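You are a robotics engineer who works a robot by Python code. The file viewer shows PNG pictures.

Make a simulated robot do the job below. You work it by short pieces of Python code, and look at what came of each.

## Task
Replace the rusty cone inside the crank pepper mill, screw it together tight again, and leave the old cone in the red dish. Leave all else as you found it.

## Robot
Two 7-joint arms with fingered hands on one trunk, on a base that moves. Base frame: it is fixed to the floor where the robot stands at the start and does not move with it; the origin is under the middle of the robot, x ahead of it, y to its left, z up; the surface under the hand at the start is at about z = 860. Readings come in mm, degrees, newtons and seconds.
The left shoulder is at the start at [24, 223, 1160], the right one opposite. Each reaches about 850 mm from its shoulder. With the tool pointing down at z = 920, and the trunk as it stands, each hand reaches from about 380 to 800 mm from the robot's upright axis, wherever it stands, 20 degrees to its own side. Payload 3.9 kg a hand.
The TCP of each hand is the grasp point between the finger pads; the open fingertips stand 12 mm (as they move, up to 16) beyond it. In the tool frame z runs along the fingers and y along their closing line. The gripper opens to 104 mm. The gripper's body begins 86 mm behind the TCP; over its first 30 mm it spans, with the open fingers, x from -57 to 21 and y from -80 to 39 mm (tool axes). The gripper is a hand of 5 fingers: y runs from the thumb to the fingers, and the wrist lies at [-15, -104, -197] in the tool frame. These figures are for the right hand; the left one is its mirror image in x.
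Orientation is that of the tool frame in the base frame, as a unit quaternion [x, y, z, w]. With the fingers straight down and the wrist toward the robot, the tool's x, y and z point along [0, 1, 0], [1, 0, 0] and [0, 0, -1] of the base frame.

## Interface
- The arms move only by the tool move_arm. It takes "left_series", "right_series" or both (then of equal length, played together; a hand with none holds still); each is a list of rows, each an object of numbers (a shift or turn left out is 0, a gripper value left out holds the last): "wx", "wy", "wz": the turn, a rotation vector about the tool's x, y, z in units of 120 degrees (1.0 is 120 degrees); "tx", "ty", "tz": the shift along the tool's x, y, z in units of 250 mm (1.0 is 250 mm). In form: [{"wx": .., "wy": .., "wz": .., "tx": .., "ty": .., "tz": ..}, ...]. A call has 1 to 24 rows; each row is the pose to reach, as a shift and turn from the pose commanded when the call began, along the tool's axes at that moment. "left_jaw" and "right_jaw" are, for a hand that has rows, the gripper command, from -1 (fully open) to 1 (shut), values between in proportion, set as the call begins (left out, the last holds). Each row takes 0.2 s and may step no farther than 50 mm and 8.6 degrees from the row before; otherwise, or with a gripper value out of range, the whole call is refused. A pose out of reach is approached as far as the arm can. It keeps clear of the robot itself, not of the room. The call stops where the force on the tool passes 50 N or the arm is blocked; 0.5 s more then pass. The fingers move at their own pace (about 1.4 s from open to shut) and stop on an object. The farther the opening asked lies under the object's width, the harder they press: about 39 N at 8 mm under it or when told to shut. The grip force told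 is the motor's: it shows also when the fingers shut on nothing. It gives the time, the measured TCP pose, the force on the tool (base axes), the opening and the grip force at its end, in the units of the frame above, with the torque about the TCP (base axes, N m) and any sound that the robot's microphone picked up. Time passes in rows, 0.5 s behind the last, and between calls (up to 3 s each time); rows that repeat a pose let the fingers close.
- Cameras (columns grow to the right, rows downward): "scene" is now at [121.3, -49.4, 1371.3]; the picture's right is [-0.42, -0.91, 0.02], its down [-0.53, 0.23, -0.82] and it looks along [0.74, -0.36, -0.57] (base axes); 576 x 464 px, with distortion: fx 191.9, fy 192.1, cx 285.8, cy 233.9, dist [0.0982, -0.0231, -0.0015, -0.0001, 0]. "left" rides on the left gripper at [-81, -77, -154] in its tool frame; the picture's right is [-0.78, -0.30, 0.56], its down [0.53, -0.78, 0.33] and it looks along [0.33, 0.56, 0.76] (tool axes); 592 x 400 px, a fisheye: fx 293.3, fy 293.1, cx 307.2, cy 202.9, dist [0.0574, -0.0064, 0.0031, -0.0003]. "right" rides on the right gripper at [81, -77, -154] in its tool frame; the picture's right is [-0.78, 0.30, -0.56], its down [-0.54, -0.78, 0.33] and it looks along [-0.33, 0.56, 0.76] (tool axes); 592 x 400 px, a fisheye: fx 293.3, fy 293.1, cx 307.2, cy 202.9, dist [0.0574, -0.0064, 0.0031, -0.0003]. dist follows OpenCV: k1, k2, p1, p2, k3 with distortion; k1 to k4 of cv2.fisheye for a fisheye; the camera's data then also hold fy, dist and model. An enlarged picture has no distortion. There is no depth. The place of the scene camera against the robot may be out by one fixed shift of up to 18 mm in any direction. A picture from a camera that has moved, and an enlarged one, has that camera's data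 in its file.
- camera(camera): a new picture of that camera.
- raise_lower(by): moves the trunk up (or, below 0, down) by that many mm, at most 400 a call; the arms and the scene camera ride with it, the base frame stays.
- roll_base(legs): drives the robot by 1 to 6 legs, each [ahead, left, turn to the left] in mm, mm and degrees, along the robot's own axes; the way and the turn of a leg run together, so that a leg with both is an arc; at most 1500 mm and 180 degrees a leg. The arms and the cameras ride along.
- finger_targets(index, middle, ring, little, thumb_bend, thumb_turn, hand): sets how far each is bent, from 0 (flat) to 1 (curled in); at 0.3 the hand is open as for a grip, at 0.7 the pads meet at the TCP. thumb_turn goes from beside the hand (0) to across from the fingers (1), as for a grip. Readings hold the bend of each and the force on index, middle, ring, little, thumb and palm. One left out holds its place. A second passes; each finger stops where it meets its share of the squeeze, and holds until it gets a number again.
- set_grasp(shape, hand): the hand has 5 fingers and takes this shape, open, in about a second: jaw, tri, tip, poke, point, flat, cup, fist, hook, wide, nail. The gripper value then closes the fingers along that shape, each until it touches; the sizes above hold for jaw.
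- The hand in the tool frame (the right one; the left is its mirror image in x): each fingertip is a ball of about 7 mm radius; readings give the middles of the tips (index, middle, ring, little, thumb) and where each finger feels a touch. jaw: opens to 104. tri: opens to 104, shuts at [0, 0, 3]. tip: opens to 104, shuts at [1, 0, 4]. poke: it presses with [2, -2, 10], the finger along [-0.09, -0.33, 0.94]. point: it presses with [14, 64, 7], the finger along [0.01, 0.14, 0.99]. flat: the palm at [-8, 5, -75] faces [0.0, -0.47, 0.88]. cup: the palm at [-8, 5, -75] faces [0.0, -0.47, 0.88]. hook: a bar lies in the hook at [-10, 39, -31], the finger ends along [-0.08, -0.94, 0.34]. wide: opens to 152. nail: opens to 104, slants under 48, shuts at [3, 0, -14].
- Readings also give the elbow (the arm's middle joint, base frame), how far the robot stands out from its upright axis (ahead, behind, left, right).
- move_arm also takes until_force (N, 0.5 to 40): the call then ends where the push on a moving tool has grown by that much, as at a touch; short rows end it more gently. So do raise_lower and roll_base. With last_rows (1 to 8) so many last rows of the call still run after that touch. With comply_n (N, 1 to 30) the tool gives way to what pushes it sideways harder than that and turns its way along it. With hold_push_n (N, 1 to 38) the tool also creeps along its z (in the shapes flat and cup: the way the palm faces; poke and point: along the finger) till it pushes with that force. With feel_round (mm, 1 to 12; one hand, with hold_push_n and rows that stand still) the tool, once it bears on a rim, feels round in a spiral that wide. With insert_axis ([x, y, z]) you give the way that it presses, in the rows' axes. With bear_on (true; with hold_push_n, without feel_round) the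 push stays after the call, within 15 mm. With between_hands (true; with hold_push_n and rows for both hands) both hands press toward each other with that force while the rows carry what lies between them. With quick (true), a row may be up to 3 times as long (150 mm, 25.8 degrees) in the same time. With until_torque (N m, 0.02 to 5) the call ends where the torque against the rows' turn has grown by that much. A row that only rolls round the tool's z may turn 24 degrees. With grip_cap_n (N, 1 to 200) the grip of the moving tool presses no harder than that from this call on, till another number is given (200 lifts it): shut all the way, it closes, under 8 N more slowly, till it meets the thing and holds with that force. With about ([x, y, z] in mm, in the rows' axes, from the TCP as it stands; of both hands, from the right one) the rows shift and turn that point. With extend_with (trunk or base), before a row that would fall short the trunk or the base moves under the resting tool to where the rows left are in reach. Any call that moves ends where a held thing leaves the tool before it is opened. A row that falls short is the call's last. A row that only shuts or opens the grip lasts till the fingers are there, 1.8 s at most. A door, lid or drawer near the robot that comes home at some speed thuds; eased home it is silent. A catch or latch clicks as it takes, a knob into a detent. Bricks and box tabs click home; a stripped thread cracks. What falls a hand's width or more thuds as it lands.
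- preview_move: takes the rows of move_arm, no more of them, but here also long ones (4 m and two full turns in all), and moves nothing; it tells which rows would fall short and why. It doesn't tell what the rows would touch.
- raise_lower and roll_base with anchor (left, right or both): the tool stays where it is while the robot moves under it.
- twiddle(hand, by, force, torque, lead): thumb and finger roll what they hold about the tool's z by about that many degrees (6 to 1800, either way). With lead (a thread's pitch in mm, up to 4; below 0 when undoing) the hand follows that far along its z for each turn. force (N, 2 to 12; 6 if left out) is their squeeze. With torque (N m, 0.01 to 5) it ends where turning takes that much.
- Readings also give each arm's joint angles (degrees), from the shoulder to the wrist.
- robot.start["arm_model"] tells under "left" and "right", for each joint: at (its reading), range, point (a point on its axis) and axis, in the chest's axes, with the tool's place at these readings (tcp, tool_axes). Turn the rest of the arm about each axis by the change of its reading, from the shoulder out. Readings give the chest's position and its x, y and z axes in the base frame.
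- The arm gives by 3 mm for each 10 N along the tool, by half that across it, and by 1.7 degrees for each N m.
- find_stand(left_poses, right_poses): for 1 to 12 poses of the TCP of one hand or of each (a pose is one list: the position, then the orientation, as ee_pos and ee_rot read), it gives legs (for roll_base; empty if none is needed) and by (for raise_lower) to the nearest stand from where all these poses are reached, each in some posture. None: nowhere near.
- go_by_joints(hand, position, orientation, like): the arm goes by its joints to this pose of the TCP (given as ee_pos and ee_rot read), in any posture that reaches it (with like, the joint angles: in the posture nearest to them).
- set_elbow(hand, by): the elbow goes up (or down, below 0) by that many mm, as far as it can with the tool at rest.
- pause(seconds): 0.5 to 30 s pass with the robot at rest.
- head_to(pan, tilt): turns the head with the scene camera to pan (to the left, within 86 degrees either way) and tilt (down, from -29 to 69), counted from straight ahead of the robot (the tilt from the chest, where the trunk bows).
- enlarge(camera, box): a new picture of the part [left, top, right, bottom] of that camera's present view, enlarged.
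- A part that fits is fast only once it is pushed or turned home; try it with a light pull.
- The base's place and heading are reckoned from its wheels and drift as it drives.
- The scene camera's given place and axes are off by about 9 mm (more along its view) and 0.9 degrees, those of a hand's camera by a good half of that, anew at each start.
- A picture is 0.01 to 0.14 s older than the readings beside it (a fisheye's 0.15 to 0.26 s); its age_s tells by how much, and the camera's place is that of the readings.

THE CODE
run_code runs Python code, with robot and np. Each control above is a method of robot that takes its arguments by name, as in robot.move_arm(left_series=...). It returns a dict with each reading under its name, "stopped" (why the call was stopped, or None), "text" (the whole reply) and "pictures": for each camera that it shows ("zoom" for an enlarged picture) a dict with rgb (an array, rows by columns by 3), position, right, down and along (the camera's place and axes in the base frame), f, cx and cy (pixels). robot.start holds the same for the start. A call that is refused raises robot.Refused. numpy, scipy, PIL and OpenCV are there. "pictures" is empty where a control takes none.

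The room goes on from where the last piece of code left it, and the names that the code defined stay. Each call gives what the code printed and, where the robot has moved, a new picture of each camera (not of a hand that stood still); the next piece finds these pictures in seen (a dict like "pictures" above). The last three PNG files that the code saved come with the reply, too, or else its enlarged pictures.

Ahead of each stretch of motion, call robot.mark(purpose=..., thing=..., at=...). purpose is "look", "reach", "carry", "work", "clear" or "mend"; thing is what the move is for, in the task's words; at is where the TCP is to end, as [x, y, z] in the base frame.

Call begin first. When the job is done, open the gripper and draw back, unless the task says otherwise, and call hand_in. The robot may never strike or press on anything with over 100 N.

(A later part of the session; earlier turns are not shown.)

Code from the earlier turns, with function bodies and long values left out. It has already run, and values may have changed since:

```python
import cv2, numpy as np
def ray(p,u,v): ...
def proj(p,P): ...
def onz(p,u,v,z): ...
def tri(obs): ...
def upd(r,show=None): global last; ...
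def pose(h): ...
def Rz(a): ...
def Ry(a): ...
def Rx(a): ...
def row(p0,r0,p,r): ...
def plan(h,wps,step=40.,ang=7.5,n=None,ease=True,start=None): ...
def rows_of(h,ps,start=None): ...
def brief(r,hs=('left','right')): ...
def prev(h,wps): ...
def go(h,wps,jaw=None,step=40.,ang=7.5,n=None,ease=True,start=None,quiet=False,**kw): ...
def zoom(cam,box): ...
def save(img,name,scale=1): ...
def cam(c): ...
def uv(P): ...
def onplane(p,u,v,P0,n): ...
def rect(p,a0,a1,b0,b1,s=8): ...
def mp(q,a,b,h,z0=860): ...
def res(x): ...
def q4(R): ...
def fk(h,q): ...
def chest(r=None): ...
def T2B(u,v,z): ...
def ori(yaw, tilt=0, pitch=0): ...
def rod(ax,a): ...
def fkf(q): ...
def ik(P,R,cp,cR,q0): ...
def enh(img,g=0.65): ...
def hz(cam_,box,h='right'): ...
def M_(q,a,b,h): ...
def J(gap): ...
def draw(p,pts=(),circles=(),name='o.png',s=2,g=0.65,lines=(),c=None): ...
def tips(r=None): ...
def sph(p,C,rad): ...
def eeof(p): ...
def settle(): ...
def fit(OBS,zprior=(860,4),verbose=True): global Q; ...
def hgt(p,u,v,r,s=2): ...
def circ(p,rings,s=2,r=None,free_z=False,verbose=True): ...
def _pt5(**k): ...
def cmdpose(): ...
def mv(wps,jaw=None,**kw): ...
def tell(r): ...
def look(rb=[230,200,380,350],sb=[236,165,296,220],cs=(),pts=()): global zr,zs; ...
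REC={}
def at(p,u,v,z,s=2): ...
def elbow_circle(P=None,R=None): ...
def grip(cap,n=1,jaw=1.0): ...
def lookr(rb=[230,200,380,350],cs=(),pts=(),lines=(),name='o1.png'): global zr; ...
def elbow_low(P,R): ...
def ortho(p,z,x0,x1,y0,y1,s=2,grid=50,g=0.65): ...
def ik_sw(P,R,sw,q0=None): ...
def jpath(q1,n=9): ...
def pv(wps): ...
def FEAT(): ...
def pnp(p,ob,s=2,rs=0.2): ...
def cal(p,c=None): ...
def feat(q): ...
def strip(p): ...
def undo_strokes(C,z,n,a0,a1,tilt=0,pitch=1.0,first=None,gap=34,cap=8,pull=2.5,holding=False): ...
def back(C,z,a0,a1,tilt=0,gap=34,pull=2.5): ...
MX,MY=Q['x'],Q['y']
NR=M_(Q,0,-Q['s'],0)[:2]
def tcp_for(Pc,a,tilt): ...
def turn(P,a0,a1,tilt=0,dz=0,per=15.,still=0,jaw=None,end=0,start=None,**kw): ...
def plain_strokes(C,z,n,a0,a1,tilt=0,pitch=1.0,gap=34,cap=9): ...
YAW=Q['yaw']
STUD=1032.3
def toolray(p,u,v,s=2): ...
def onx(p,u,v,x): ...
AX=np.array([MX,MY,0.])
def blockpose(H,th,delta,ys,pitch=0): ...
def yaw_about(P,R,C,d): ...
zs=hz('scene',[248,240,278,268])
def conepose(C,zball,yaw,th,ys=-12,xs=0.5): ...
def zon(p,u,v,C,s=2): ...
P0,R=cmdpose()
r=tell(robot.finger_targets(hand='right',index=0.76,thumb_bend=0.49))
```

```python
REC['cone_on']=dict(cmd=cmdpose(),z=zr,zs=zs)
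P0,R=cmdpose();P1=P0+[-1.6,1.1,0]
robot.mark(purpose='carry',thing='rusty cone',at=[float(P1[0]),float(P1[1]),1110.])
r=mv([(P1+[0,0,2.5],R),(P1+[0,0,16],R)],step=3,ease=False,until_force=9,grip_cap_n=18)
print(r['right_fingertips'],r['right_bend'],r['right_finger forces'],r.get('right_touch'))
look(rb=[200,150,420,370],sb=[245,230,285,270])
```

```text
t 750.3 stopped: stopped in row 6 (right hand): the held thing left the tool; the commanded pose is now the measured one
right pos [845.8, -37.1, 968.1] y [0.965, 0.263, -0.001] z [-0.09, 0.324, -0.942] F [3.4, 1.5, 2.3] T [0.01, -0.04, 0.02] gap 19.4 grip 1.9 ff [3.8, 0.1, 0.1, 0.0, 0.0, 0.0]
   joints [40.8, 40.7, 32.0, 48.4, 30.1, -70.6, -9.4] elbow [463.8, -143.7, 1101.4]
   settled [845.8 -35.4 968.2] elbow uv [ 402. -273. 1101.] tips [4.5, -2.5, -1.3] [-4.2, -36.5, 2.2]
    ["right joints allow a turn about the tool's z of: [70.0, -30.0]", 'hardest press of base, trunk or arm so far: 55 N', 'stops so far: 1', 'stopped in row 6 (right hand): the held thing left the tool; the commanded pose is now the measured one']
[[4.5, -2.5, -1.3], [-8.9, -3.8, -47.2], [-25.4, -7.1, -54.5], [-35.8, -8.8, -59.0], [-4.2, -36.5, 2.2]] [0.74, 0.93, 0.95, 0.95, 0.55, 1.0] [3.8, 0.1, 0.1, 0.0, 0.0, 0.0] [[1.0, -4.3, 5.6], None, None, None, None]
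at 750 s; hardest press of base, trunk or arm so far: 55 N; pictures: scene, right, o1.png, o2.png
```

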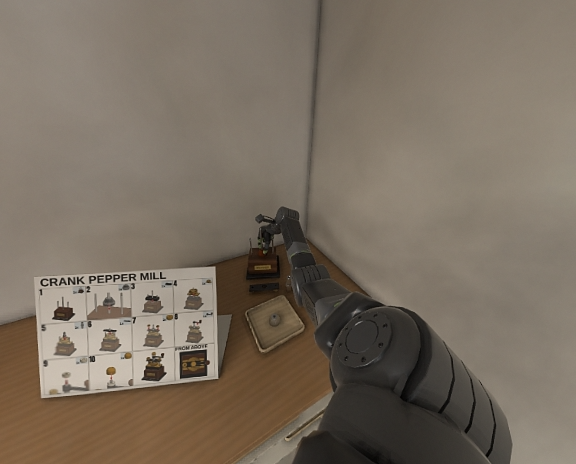

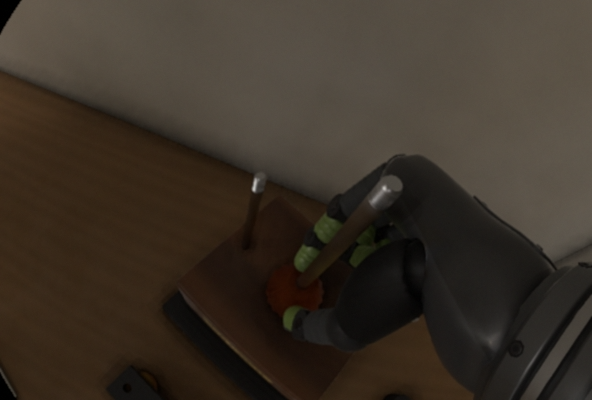

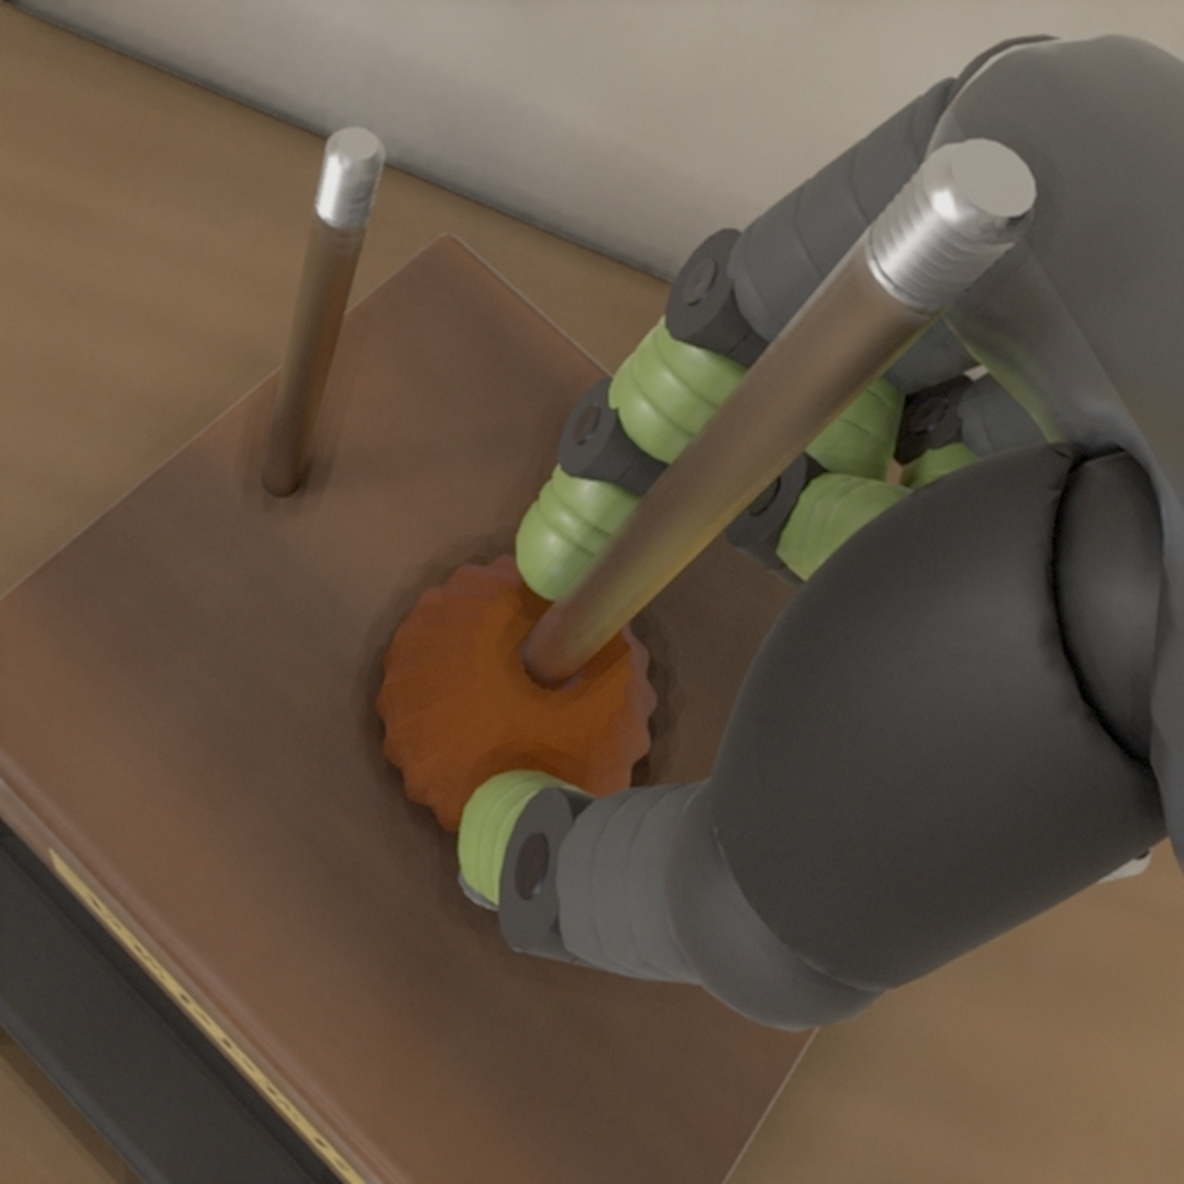

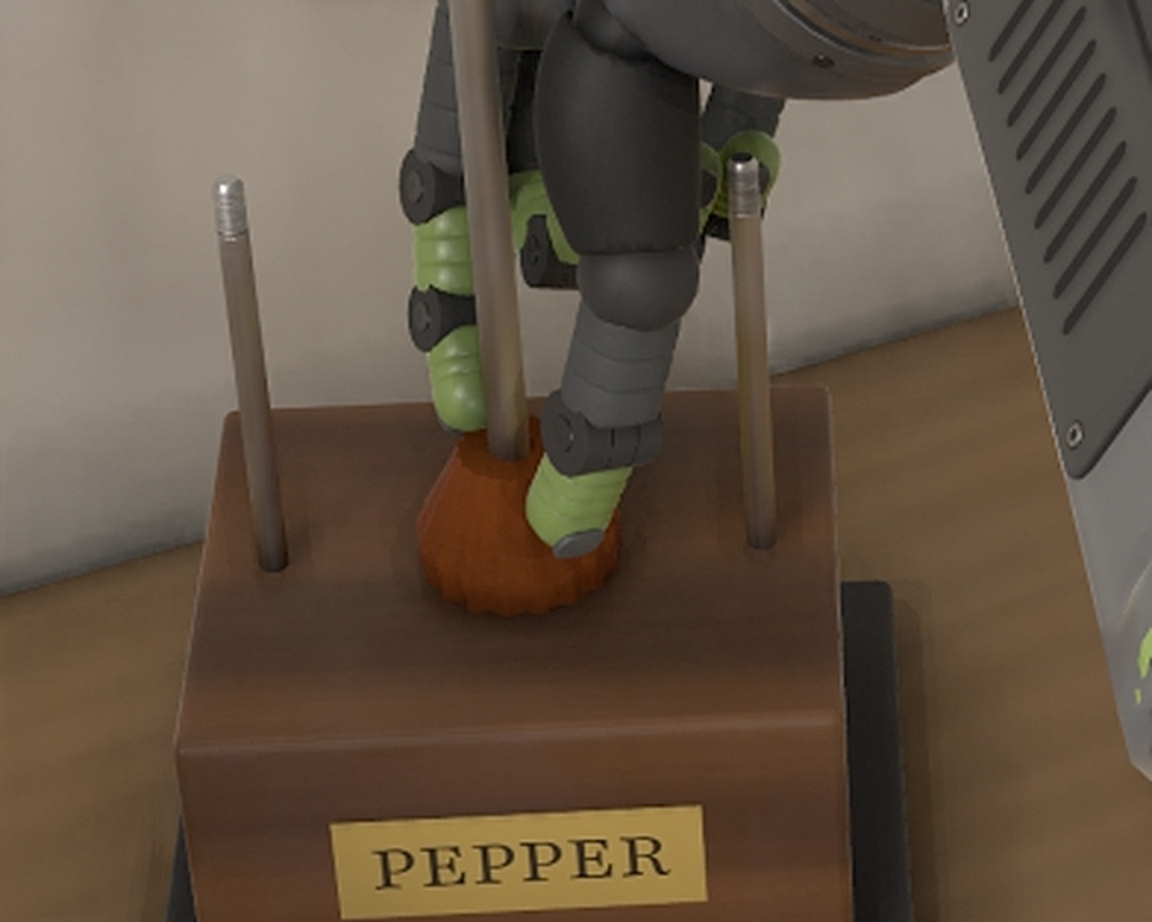

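```python
PC,RC=conepose(AX,948.3,YAW+32,19.5,-5,xs=0.5);print(PC)
T=lambda X:np.round(RC.inv().apply(np.array(X)-PC),1);print('stud',T([*NR[:2],STUD]),'rod',T([MX,MY,1035]))
pv([(PC+[0,0,18],RC),(PC,RC),(PC+[0,0,160],RC)])
robot.mark(purpose='mend',thing='rusty cone',at=list(map(float,PC)))
P0,R=cmdpose()
r=mv([(P0+[0,0,3],R),(PC+[0,0,19],RC)],jaw=J(60),n=6,grip_cap_n=18)
print(r['right_fingertips'],r['right_bend'],r['right_finger forces'],r.get('right_touch'))
look(rb=[200,150,420,370],sb=[245,225,290,270]);print(tips())
```

```text
[836.6 -37.3 951.4]
stud [ -9.8 -30.4 -89.3] rod [ 29.4  -5.  -78.2]
every row is in reach
t 751.9 stopped: None
right pos [836.5, -37.3, 971.0] y [0.907, 0.422, -0.002] z [-0.142, 0.301, -0.943] F [0.5, -0.2, 0.6] T [0.01, -0.01, -0.01] gap 63.5 grip 0.2 ff [0.0, 0.0, 0.0, 0.0, 0.0, 0.0]
   joints [43.5, 43.0, 31.1, 43.1, 35.4, -74.1, -20.8] elbow [472.0, -146.0, 1119.1]
   settled [836.7 -37.6 971.1] elbow uv [ 409. -278. 1119.] tips [-0.3, 38.5, 4.5] [-0.3, -37.9, 2.6]
    ["right joints allow a turn about the tool's z of: [80.0, -20.0]", 'hardest press of base, trunk or arm so far: 55 N', 'stops so far: 1']
[[-0.3, 38.5, 4.5], [-8.9, -3.8, -47.2], [-25.4, -7.1, -54.5], [-37.1, -8.2, -62.6], [-0.3, -37.9, 2.6]] [0.46, 0.93, 0.95, 0.96, 0.44, 1.0] [0.0, 0.0, 0.0, 0.0, 0.0, 0.0] None
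[[ 871.1  -20.1  966.8]
 [ 843.4  -61.  1012.6]
 [ 848.1  -78.7 1014. ]
 [ 852.9  -91.6 1017.7]
 [ 802.1  -53.1  968.5]]
at 752 s; hardest press of base, trunk or arm so far: 55 N; pictures: scene, right, o1.png, o2.png
```

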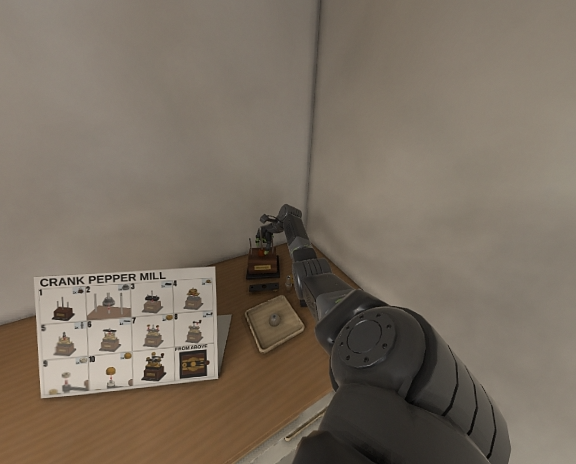

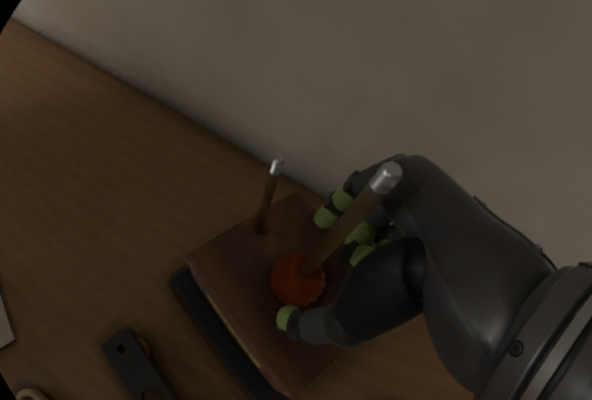

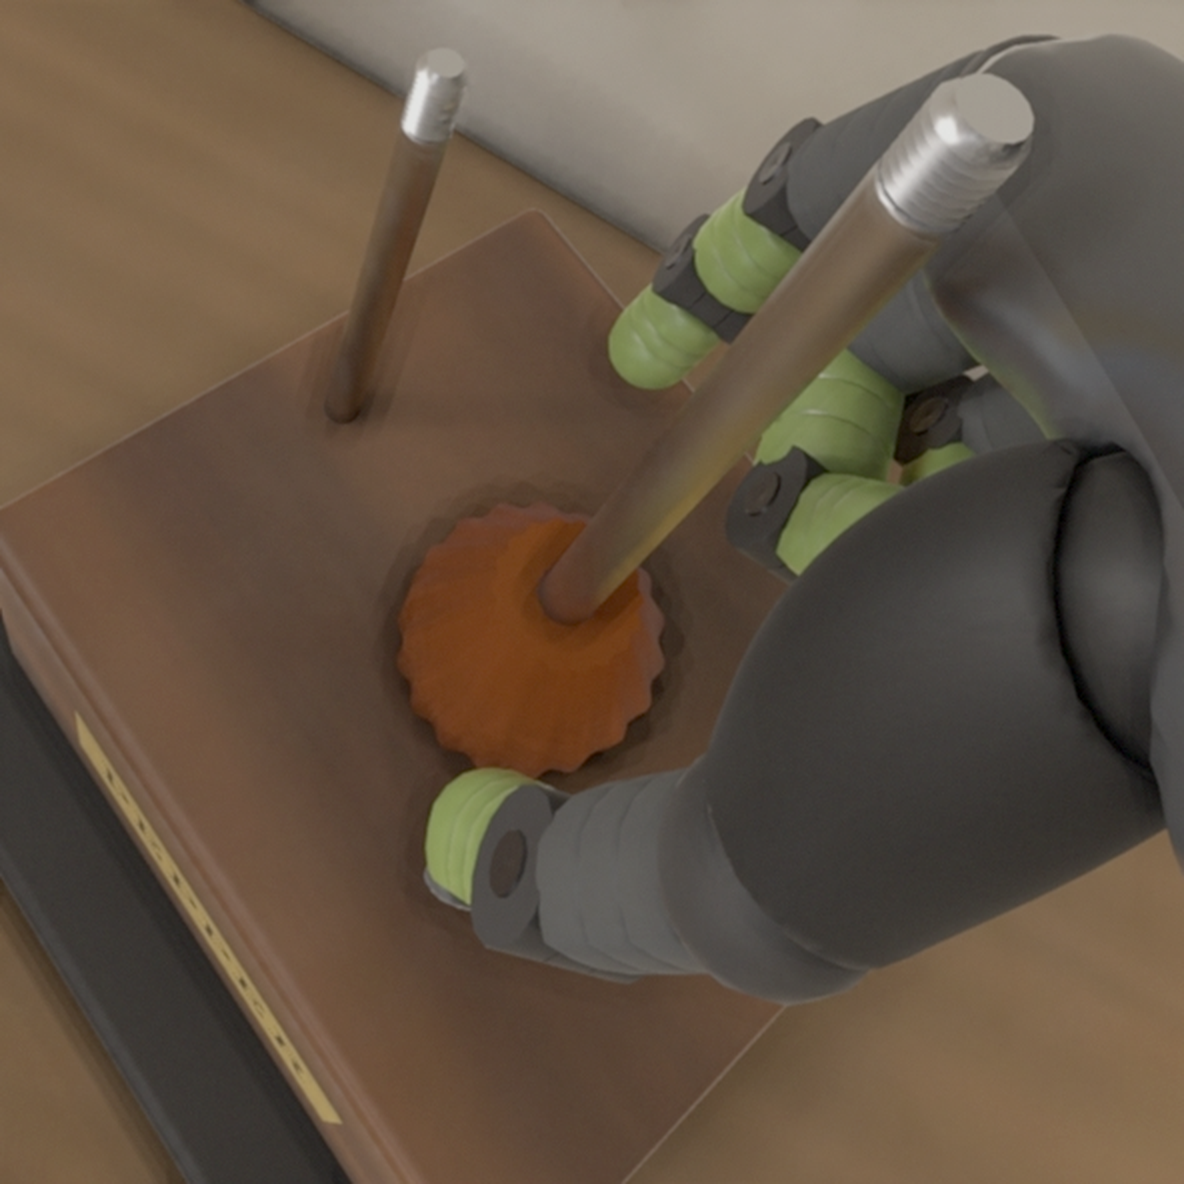

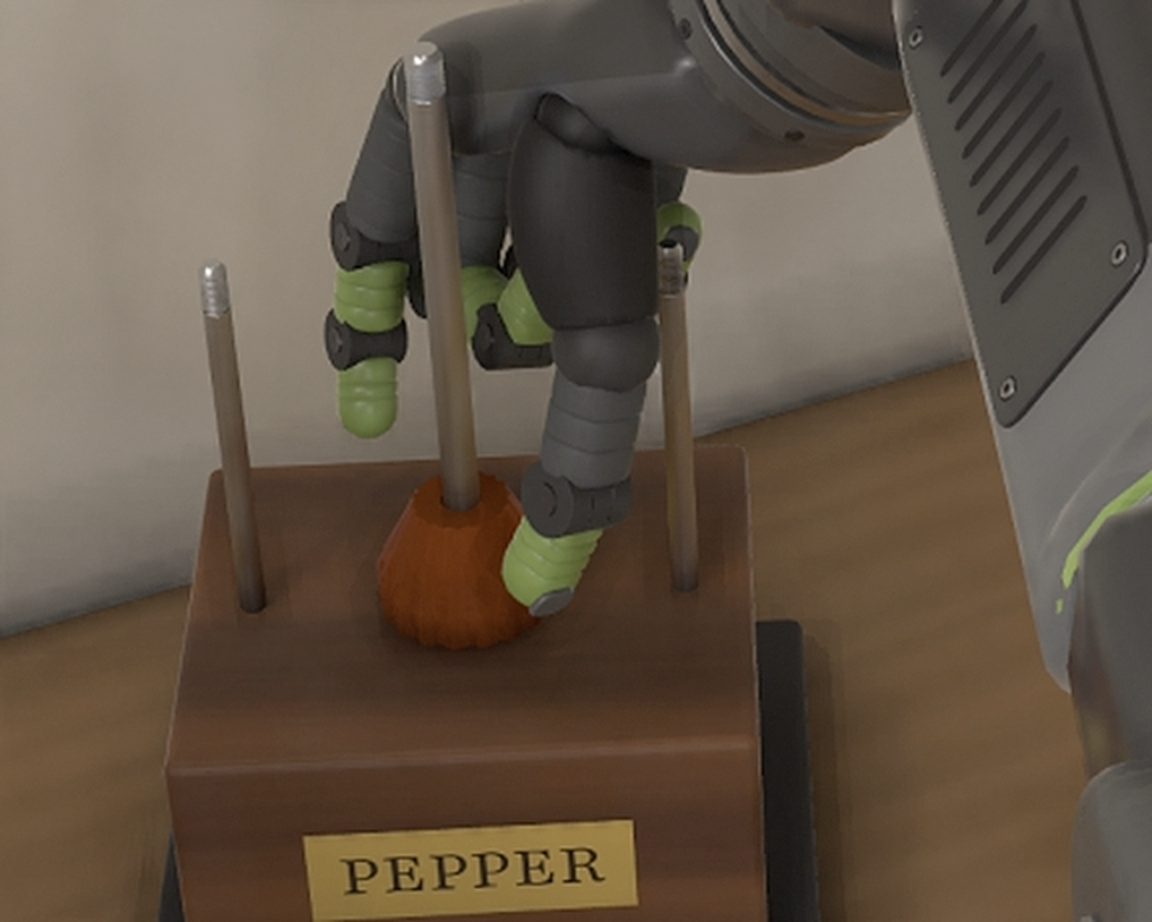

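```python
r=mv([(PC+[0,0,-2.5],RC)],step=3,ease=False,until_force=3,grip_cap_n=7)
print(r['right_fingertips'],r['right_bend'],r['right_finger forces'],r.get('right_touch'))
look(rb=[200,150,420,370],sb=[245,225,290,270]);print(tips(),cmdpose()[0])
```

```text
t 754.2 stopped: stopped in row 8 (right hand): the force on the tool changed by as much as was asked; the commanded pose now lies on the row's line, as far along as the tool got
right pos [837.5, -38.1, 953.4] y [0.906, 0.422, -0.004] z [-0.143, 0.3, -0.943] F [-0.2, -0.1, 0.5] T [-0.01, 0.0, -0.01] gap 59.9 grip 0.0 ff [0.0, 0.1, 0.0, 0.1, 0.1, 0.0]
   joints [43.3, 42.7, 31.3, 40.2, 35.8, -71.4, -22.7] elbow [471.7, -145.2, 1115.0]
   settled [837.3 -37.1 952.6] elbow uv [ 409. -277. 1115.] tips [0.3, 36.9, 4.4] [0.3, -37.3, 2.1]
    ["right joints allow a turn about the tool's z of: [80.0, -10.0]", 'hardest press of base, trunk or arm so far: 55 N', 'stops so far: 1', "stopped in row 8 (right hand): the force on the tool changed by as much as was asked; the commanded pose now lies on the row's line, as far along as the tool got"]
[[0.3, 36.9, 4.4], [-8.9, -3.8, -47.2], [-25.4, -7.1, -54.5], [-37.1, -8.2, -62.6], [0.3, -37.3, 2.1]] [0.46, 0.93, 0.95, 0.96, 0.48, 1.0] [0.0, 0.1, 0.0, 0.1, 0.1, 0.0] None
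[[870.  -19.9 948.6]
 [844.1 -60.6 994.1]
 [848.7 -78.2 995.5]
 [853.5 -91.2 999.3]
 [803.1 -52.  950.7]] [836.6 -37.5 952.8]
at 754 s; hardest press of base, trunk or arm so far: 55 N; pictures: scene, right, o1.png, o2.png
```

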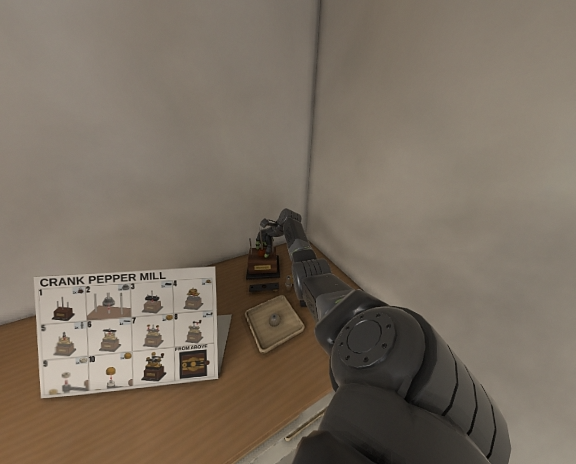

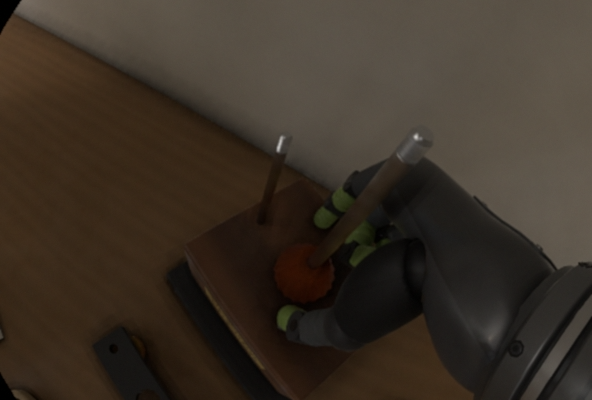

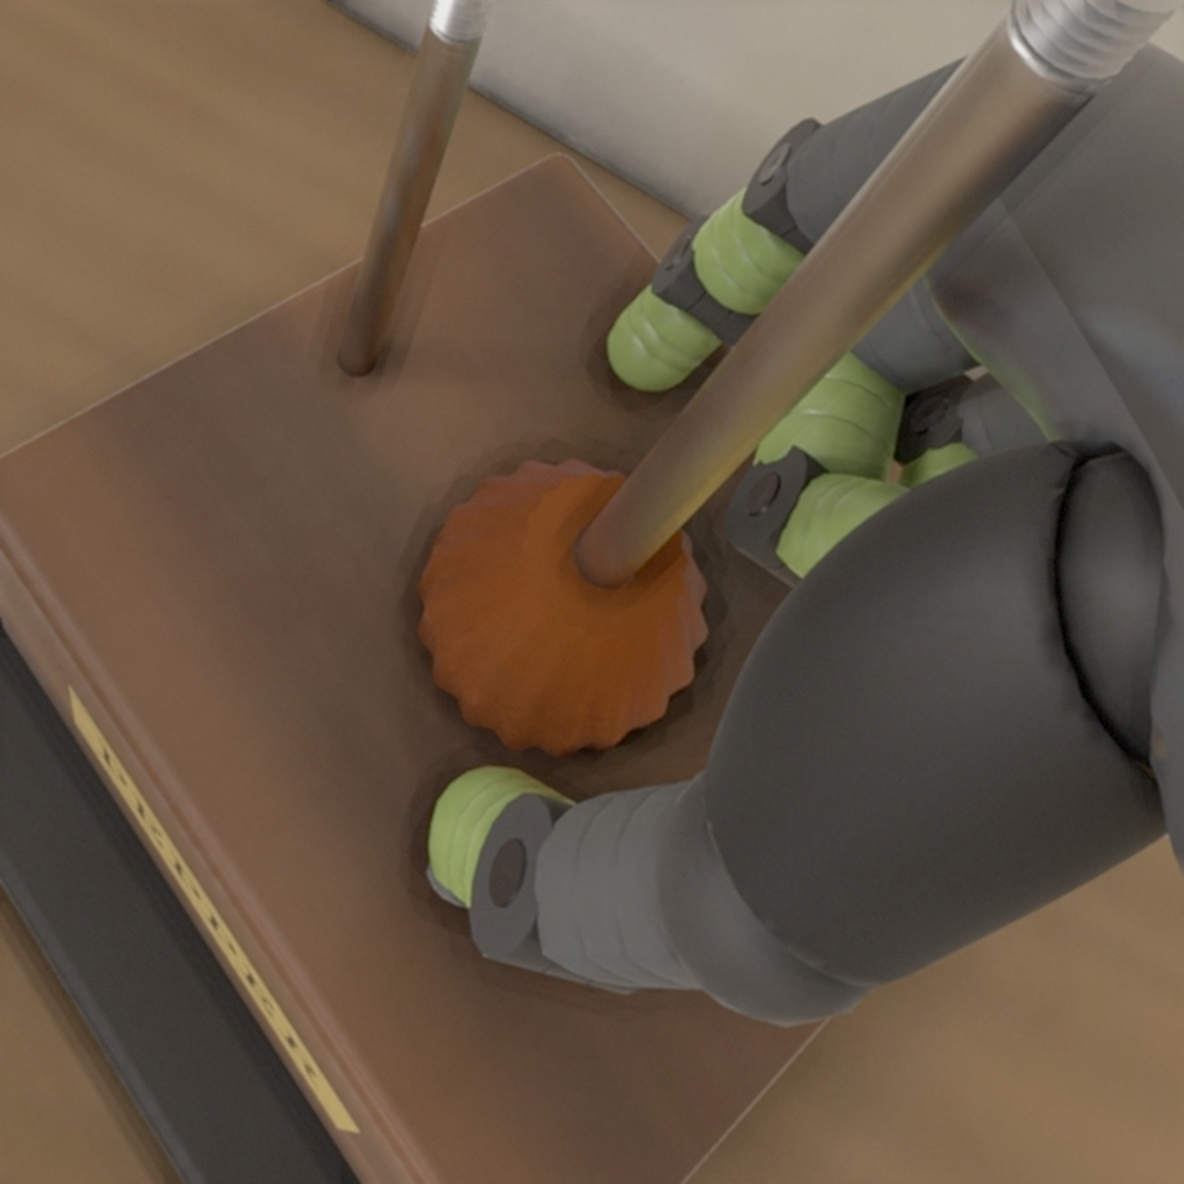

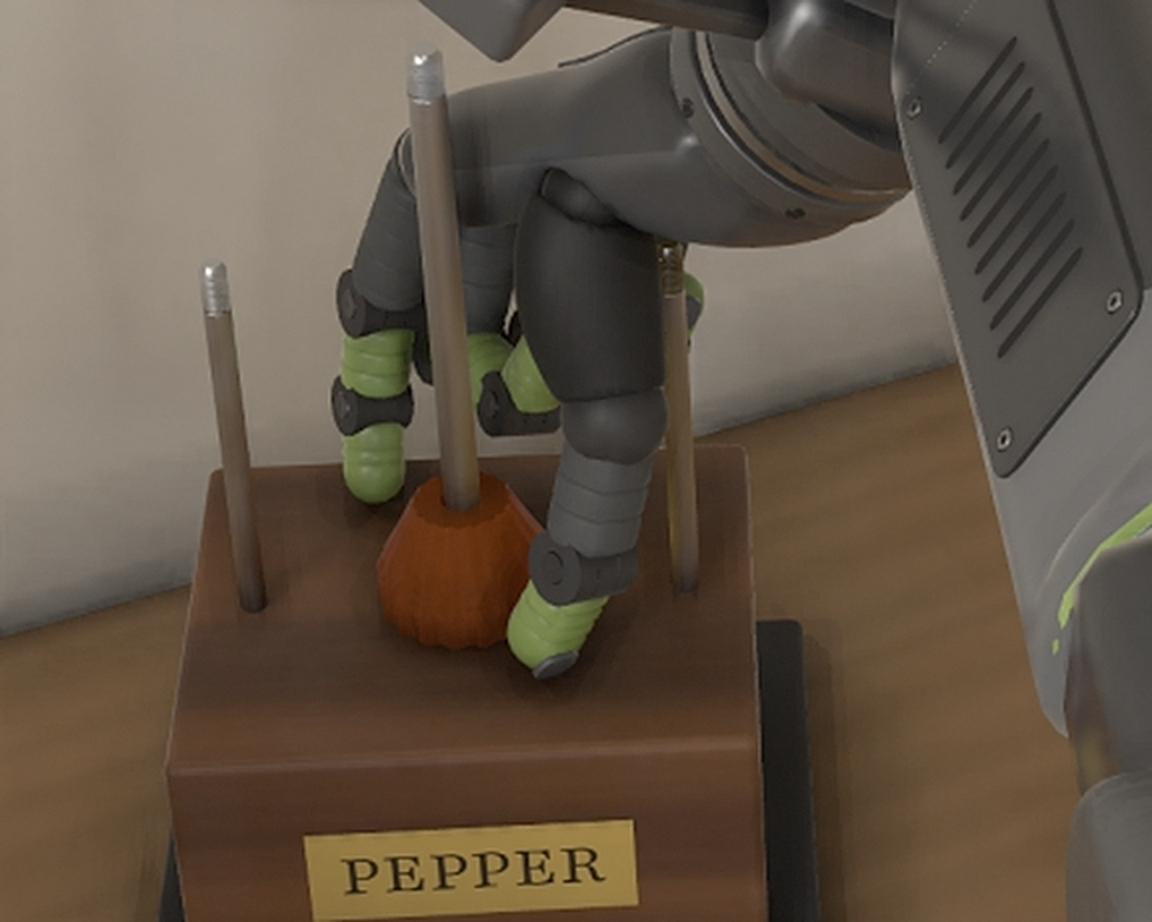

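```python
P0,R=cmdpose()
R2=ori(YAW+32,19.5,1.6);c=P0+R.apply([0.3,0,3.5]);P2=c-R2.apply([0.3,0,3.5])+[0,0,-1.2]
print(P2,[(P2+R2.apply(t))[2] for t in ([0.3,37,4.4],[0.3,-37,2.1])])
r=mv([(P2,R2)],n=2,ease=False,grip_cap_n=7)
print(r['right_fingertips'],r['right_finger forces'],r.get('right_touch'))
if np.linalg.norm(r['right_ft_force'])<5 and r['right_finger forces'][5]<1:
    r=grip(7,n=3)
look(rb=[200,150,420,370],sb=[245,225,290,270]);print(tips(),cmdpose()[0])
```

```text
[836.5 -37.5 951.6] [np.float64(948.549859358287), np.float64(948.7694024459487)]
t 755.1 stopped: None
right pos [837.4, -37.6, 953.0] y [0.906, 0.422, 0.024] z [-0.12, 0.312, -0.943] F [-0.3, -0.7, 2.4] T [-0.05, 0.07, 0.01] gap 59.6 grip 0.1 ff [0.0, 0.1, 0.0, 0.1, 2.7, 0.0]
   joints [41.6, 42.1, 32.5, 42.4, 36.7, -70.9, -23.0] elbow [467.8, -147.9, 1107.7]
   settled [837.6 -37.4 953.4] elbow uv [ 404. -278. 1108.] tips [0.6, 37.0, 4.2] [-0.4, -37.6, 3.2]
    ["right joints allow a turn about the tool's z of: [80.0, -20.0]", 'hardest press of base, trunk or arm so far: 55 N', 'stops so far: 1']
[[0.6, 37.0, 4.2], [-8.9, -3.8, -47.2], [-25.4, -7.1, -54.5], [-37.1, -8.2, -62.6], [-0.4, -37.6, 3.2]] [0.0, 0.1, 0.0, 0.1, 2.7, 0.0] [None, None, None, None, [-5.5, -40.5, 11.5]]
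t 757.6 stopped: None
right pos [837.4, -37.4, 953.0] y [0.906, 0.422, 0.024] z [-0.12, 0.312, -0.943] F [0.0, -0.5, 2.9] T [-0.04, 0.09, 0.01] gap 32.8 grip 7.3 ff [6.7, 0.0, 0.0, 0.0, 8.9, 0.1]
   joints [41.6, 42.1, 32.5, 42.4, 36.7, -70.9, -23.0] elbow [467.8, -147.9, 1107.7]
   settled [837.6 -37.3 953.3] tips [0.7, 19.6, 4.1] [1.0, -29.4, 2.5]
    ["right joints allow a turn about the tool's z of: [80.0, -20.0]", 'hardest press of base, trunk or arm so far: 55 N', 'stops so far: 1']
    touch [[-1.1, 13.9, 4.6], None, None, None, [-0.7, -25.8, 5.7]] tips [[0.7, 19.6, 4.1], [-9.3, -4.0, -56.0], [-24.2, -7.2, -64.3], [-36.6, -5.7, -69.0], [1.0, -29.4, 2.5]]
[[ 854.5  -27.2  950.2]
 [ 844.3  -64.4 1002.8]
 [ 848.4  -81.1 1005.6]
 [ 855.3  -92.4 1006. ]
 [ 810.2  -48.1  950.4]] [836.3 -37.6 951.5]
at 758 s; hardest press of base, trunk or arm so far: 55 N; pictures: scene, right, o1.png, o2.png
```

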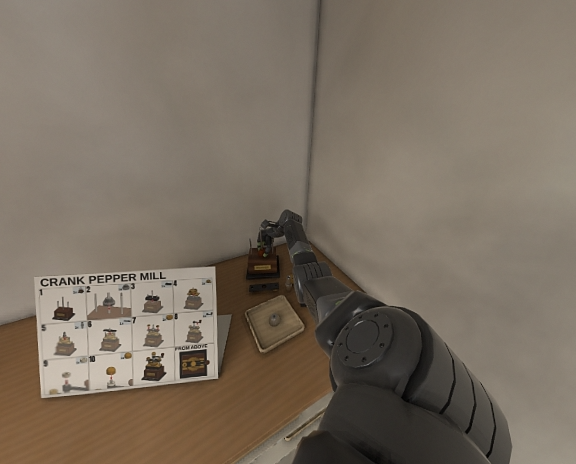

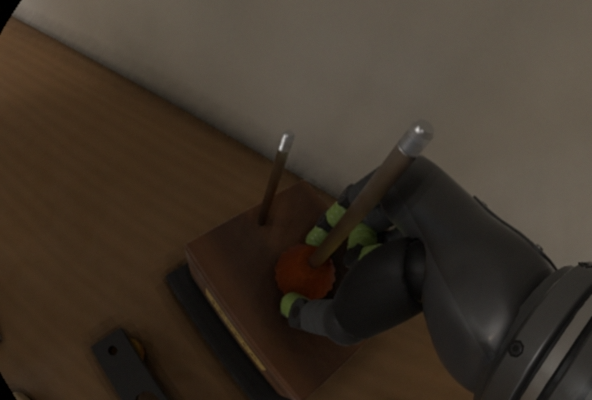

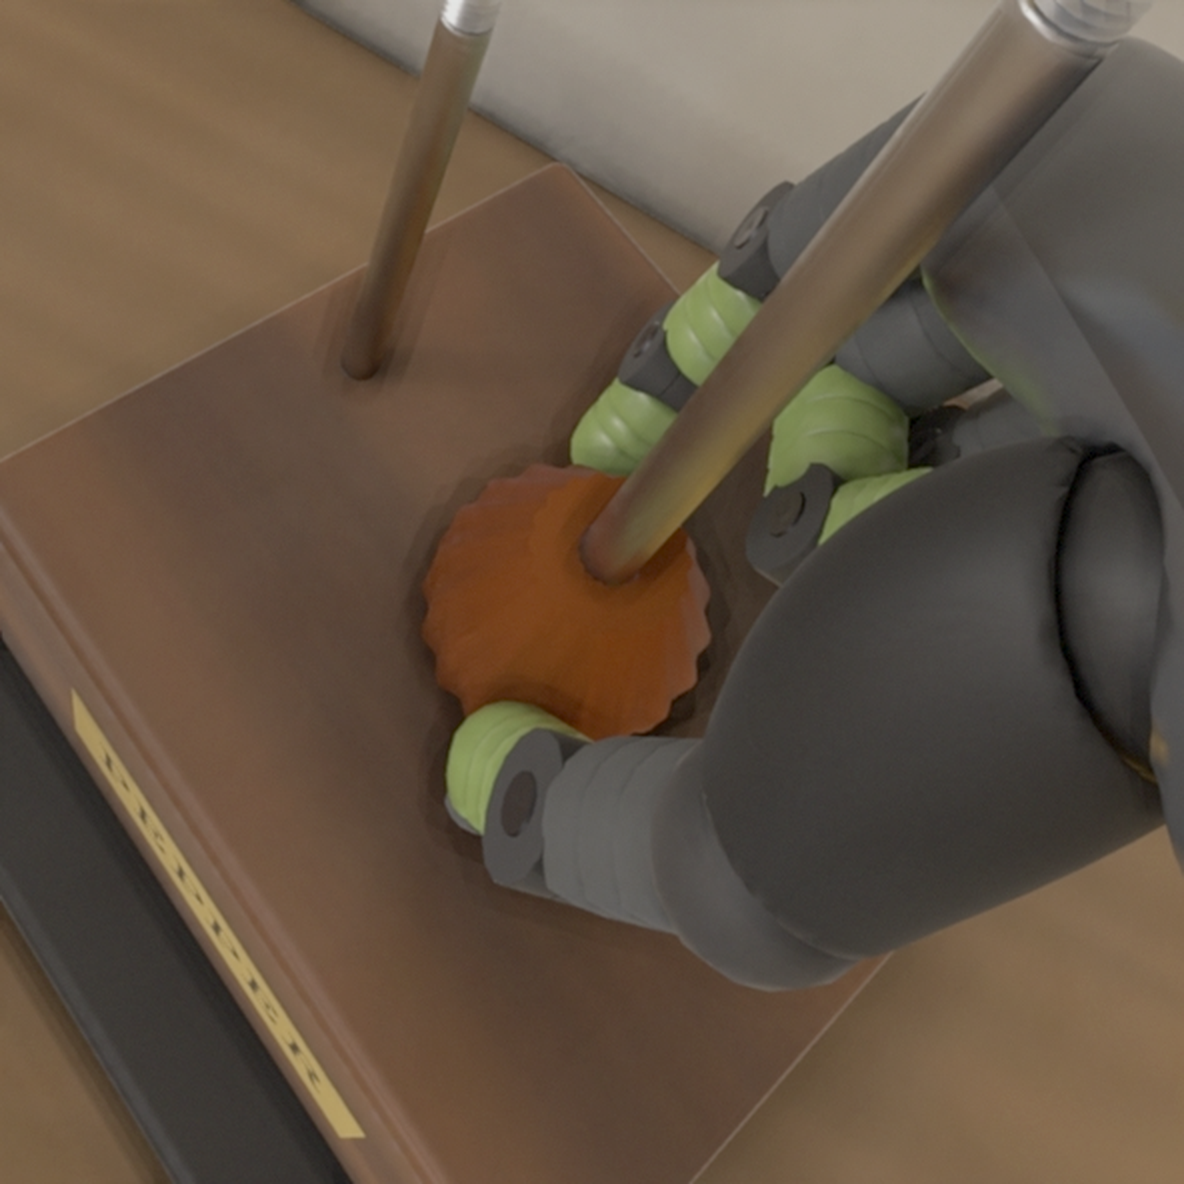

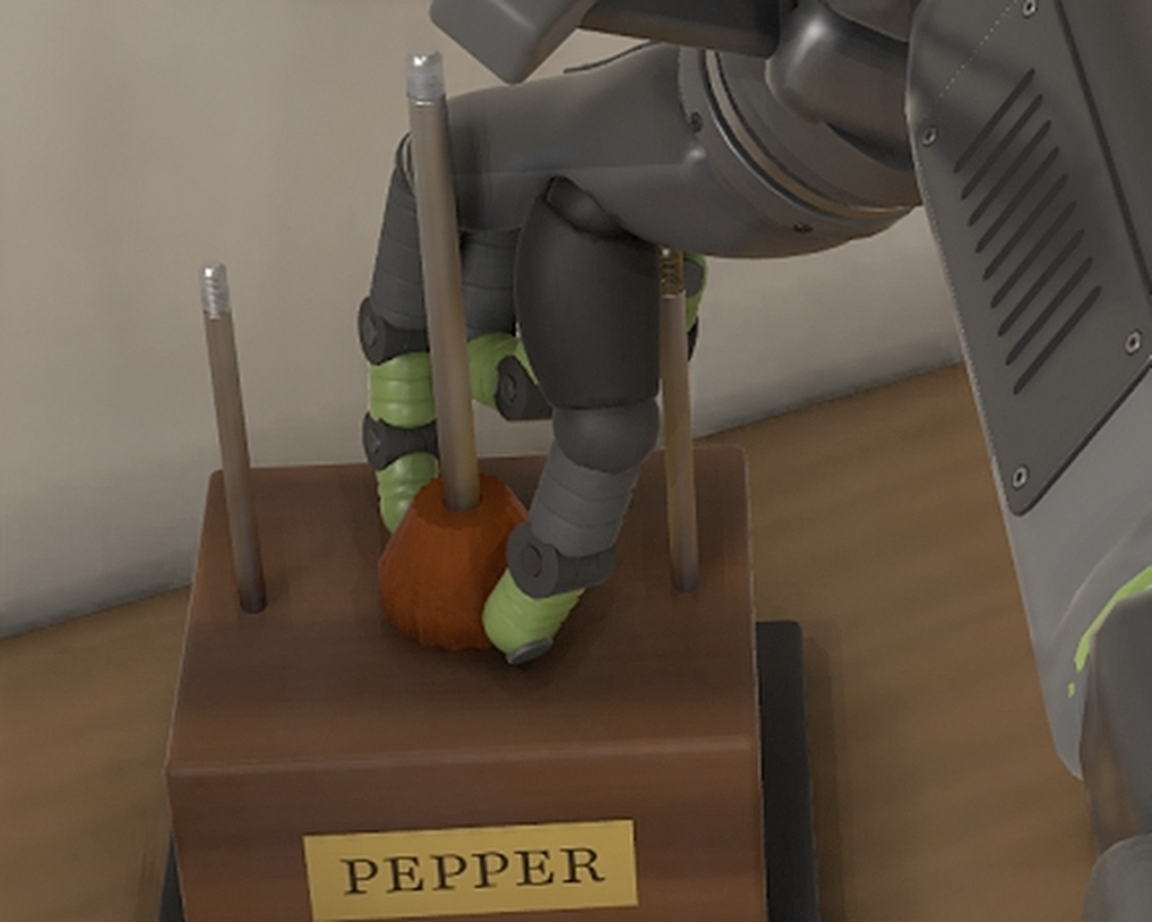

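```python
REC['cone_on']=dict(cmd=cmdpose(),z=zr,zs=zs)
P0,R=cmdpose()
robot.mark(purpose='carry',thing='rusty cone',at=[float(P0[0]),float(P0[1]),1110.])
r=mv([(P0+[0,0,14],R)],step=3,ease=False,until_force=9,grip_cap_n=7)
print(r['right_fingertips'],r['right_bend'],r['right_finger forces'],r.get('right_touch'))
look(rb=[200,150,420,370],sb=[245,225,290,270])
```

```text
t 759.0 stopped: None
right pos [836.2, -38.4, 965.0] y [0.907, 0.42, 0.027] z [-0.117, 0.312, -0.943] F [-1.2, -1.4, -0.4] T [-0.02, -0.01, 0.03] gap 25.8 grip 2.9 ff [1.1, 0.0, 0.0, 0.1, 2.1, 0.0]
   joints [41.9, 42.3, 32.2, 44.1, 36.4, -72.5, -21.8] elbow [468.6, -149.2, 1106.6]
   settled [836.6 -36.3 965.4] elbow uv [ 405. -280. 1107.] tips [1.0, 14.8, 4.2] [0.2, -25.9, 3.1]
    ["right joints allow a turn about the tool's z of: [80.0, -20.0]", 'hardest press of base, trunk or arm so far: 55 N', 'stops so far: 1']
[[1.0, 14.8, 4.2], [-9.8, -3.3, -53.3], [-25.6, -5.4, -61.8], [-37.2, -7.6, -67.4], [0.2, -25.9, 3.1]] [0.65, 0.98, 0.99, 1.0, 0.56, 1.0] [1.1, 0.0, 0.0, 0.1, 2.1, 0.0] [[0.1, 8.0, 6.4], None, None, None, [-0.1, -18.9, 6.2]]
at 759 s; hardest press of base, trunk or arm so far: 55 N; pictures: scene, right, o1.png, o2.png
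```

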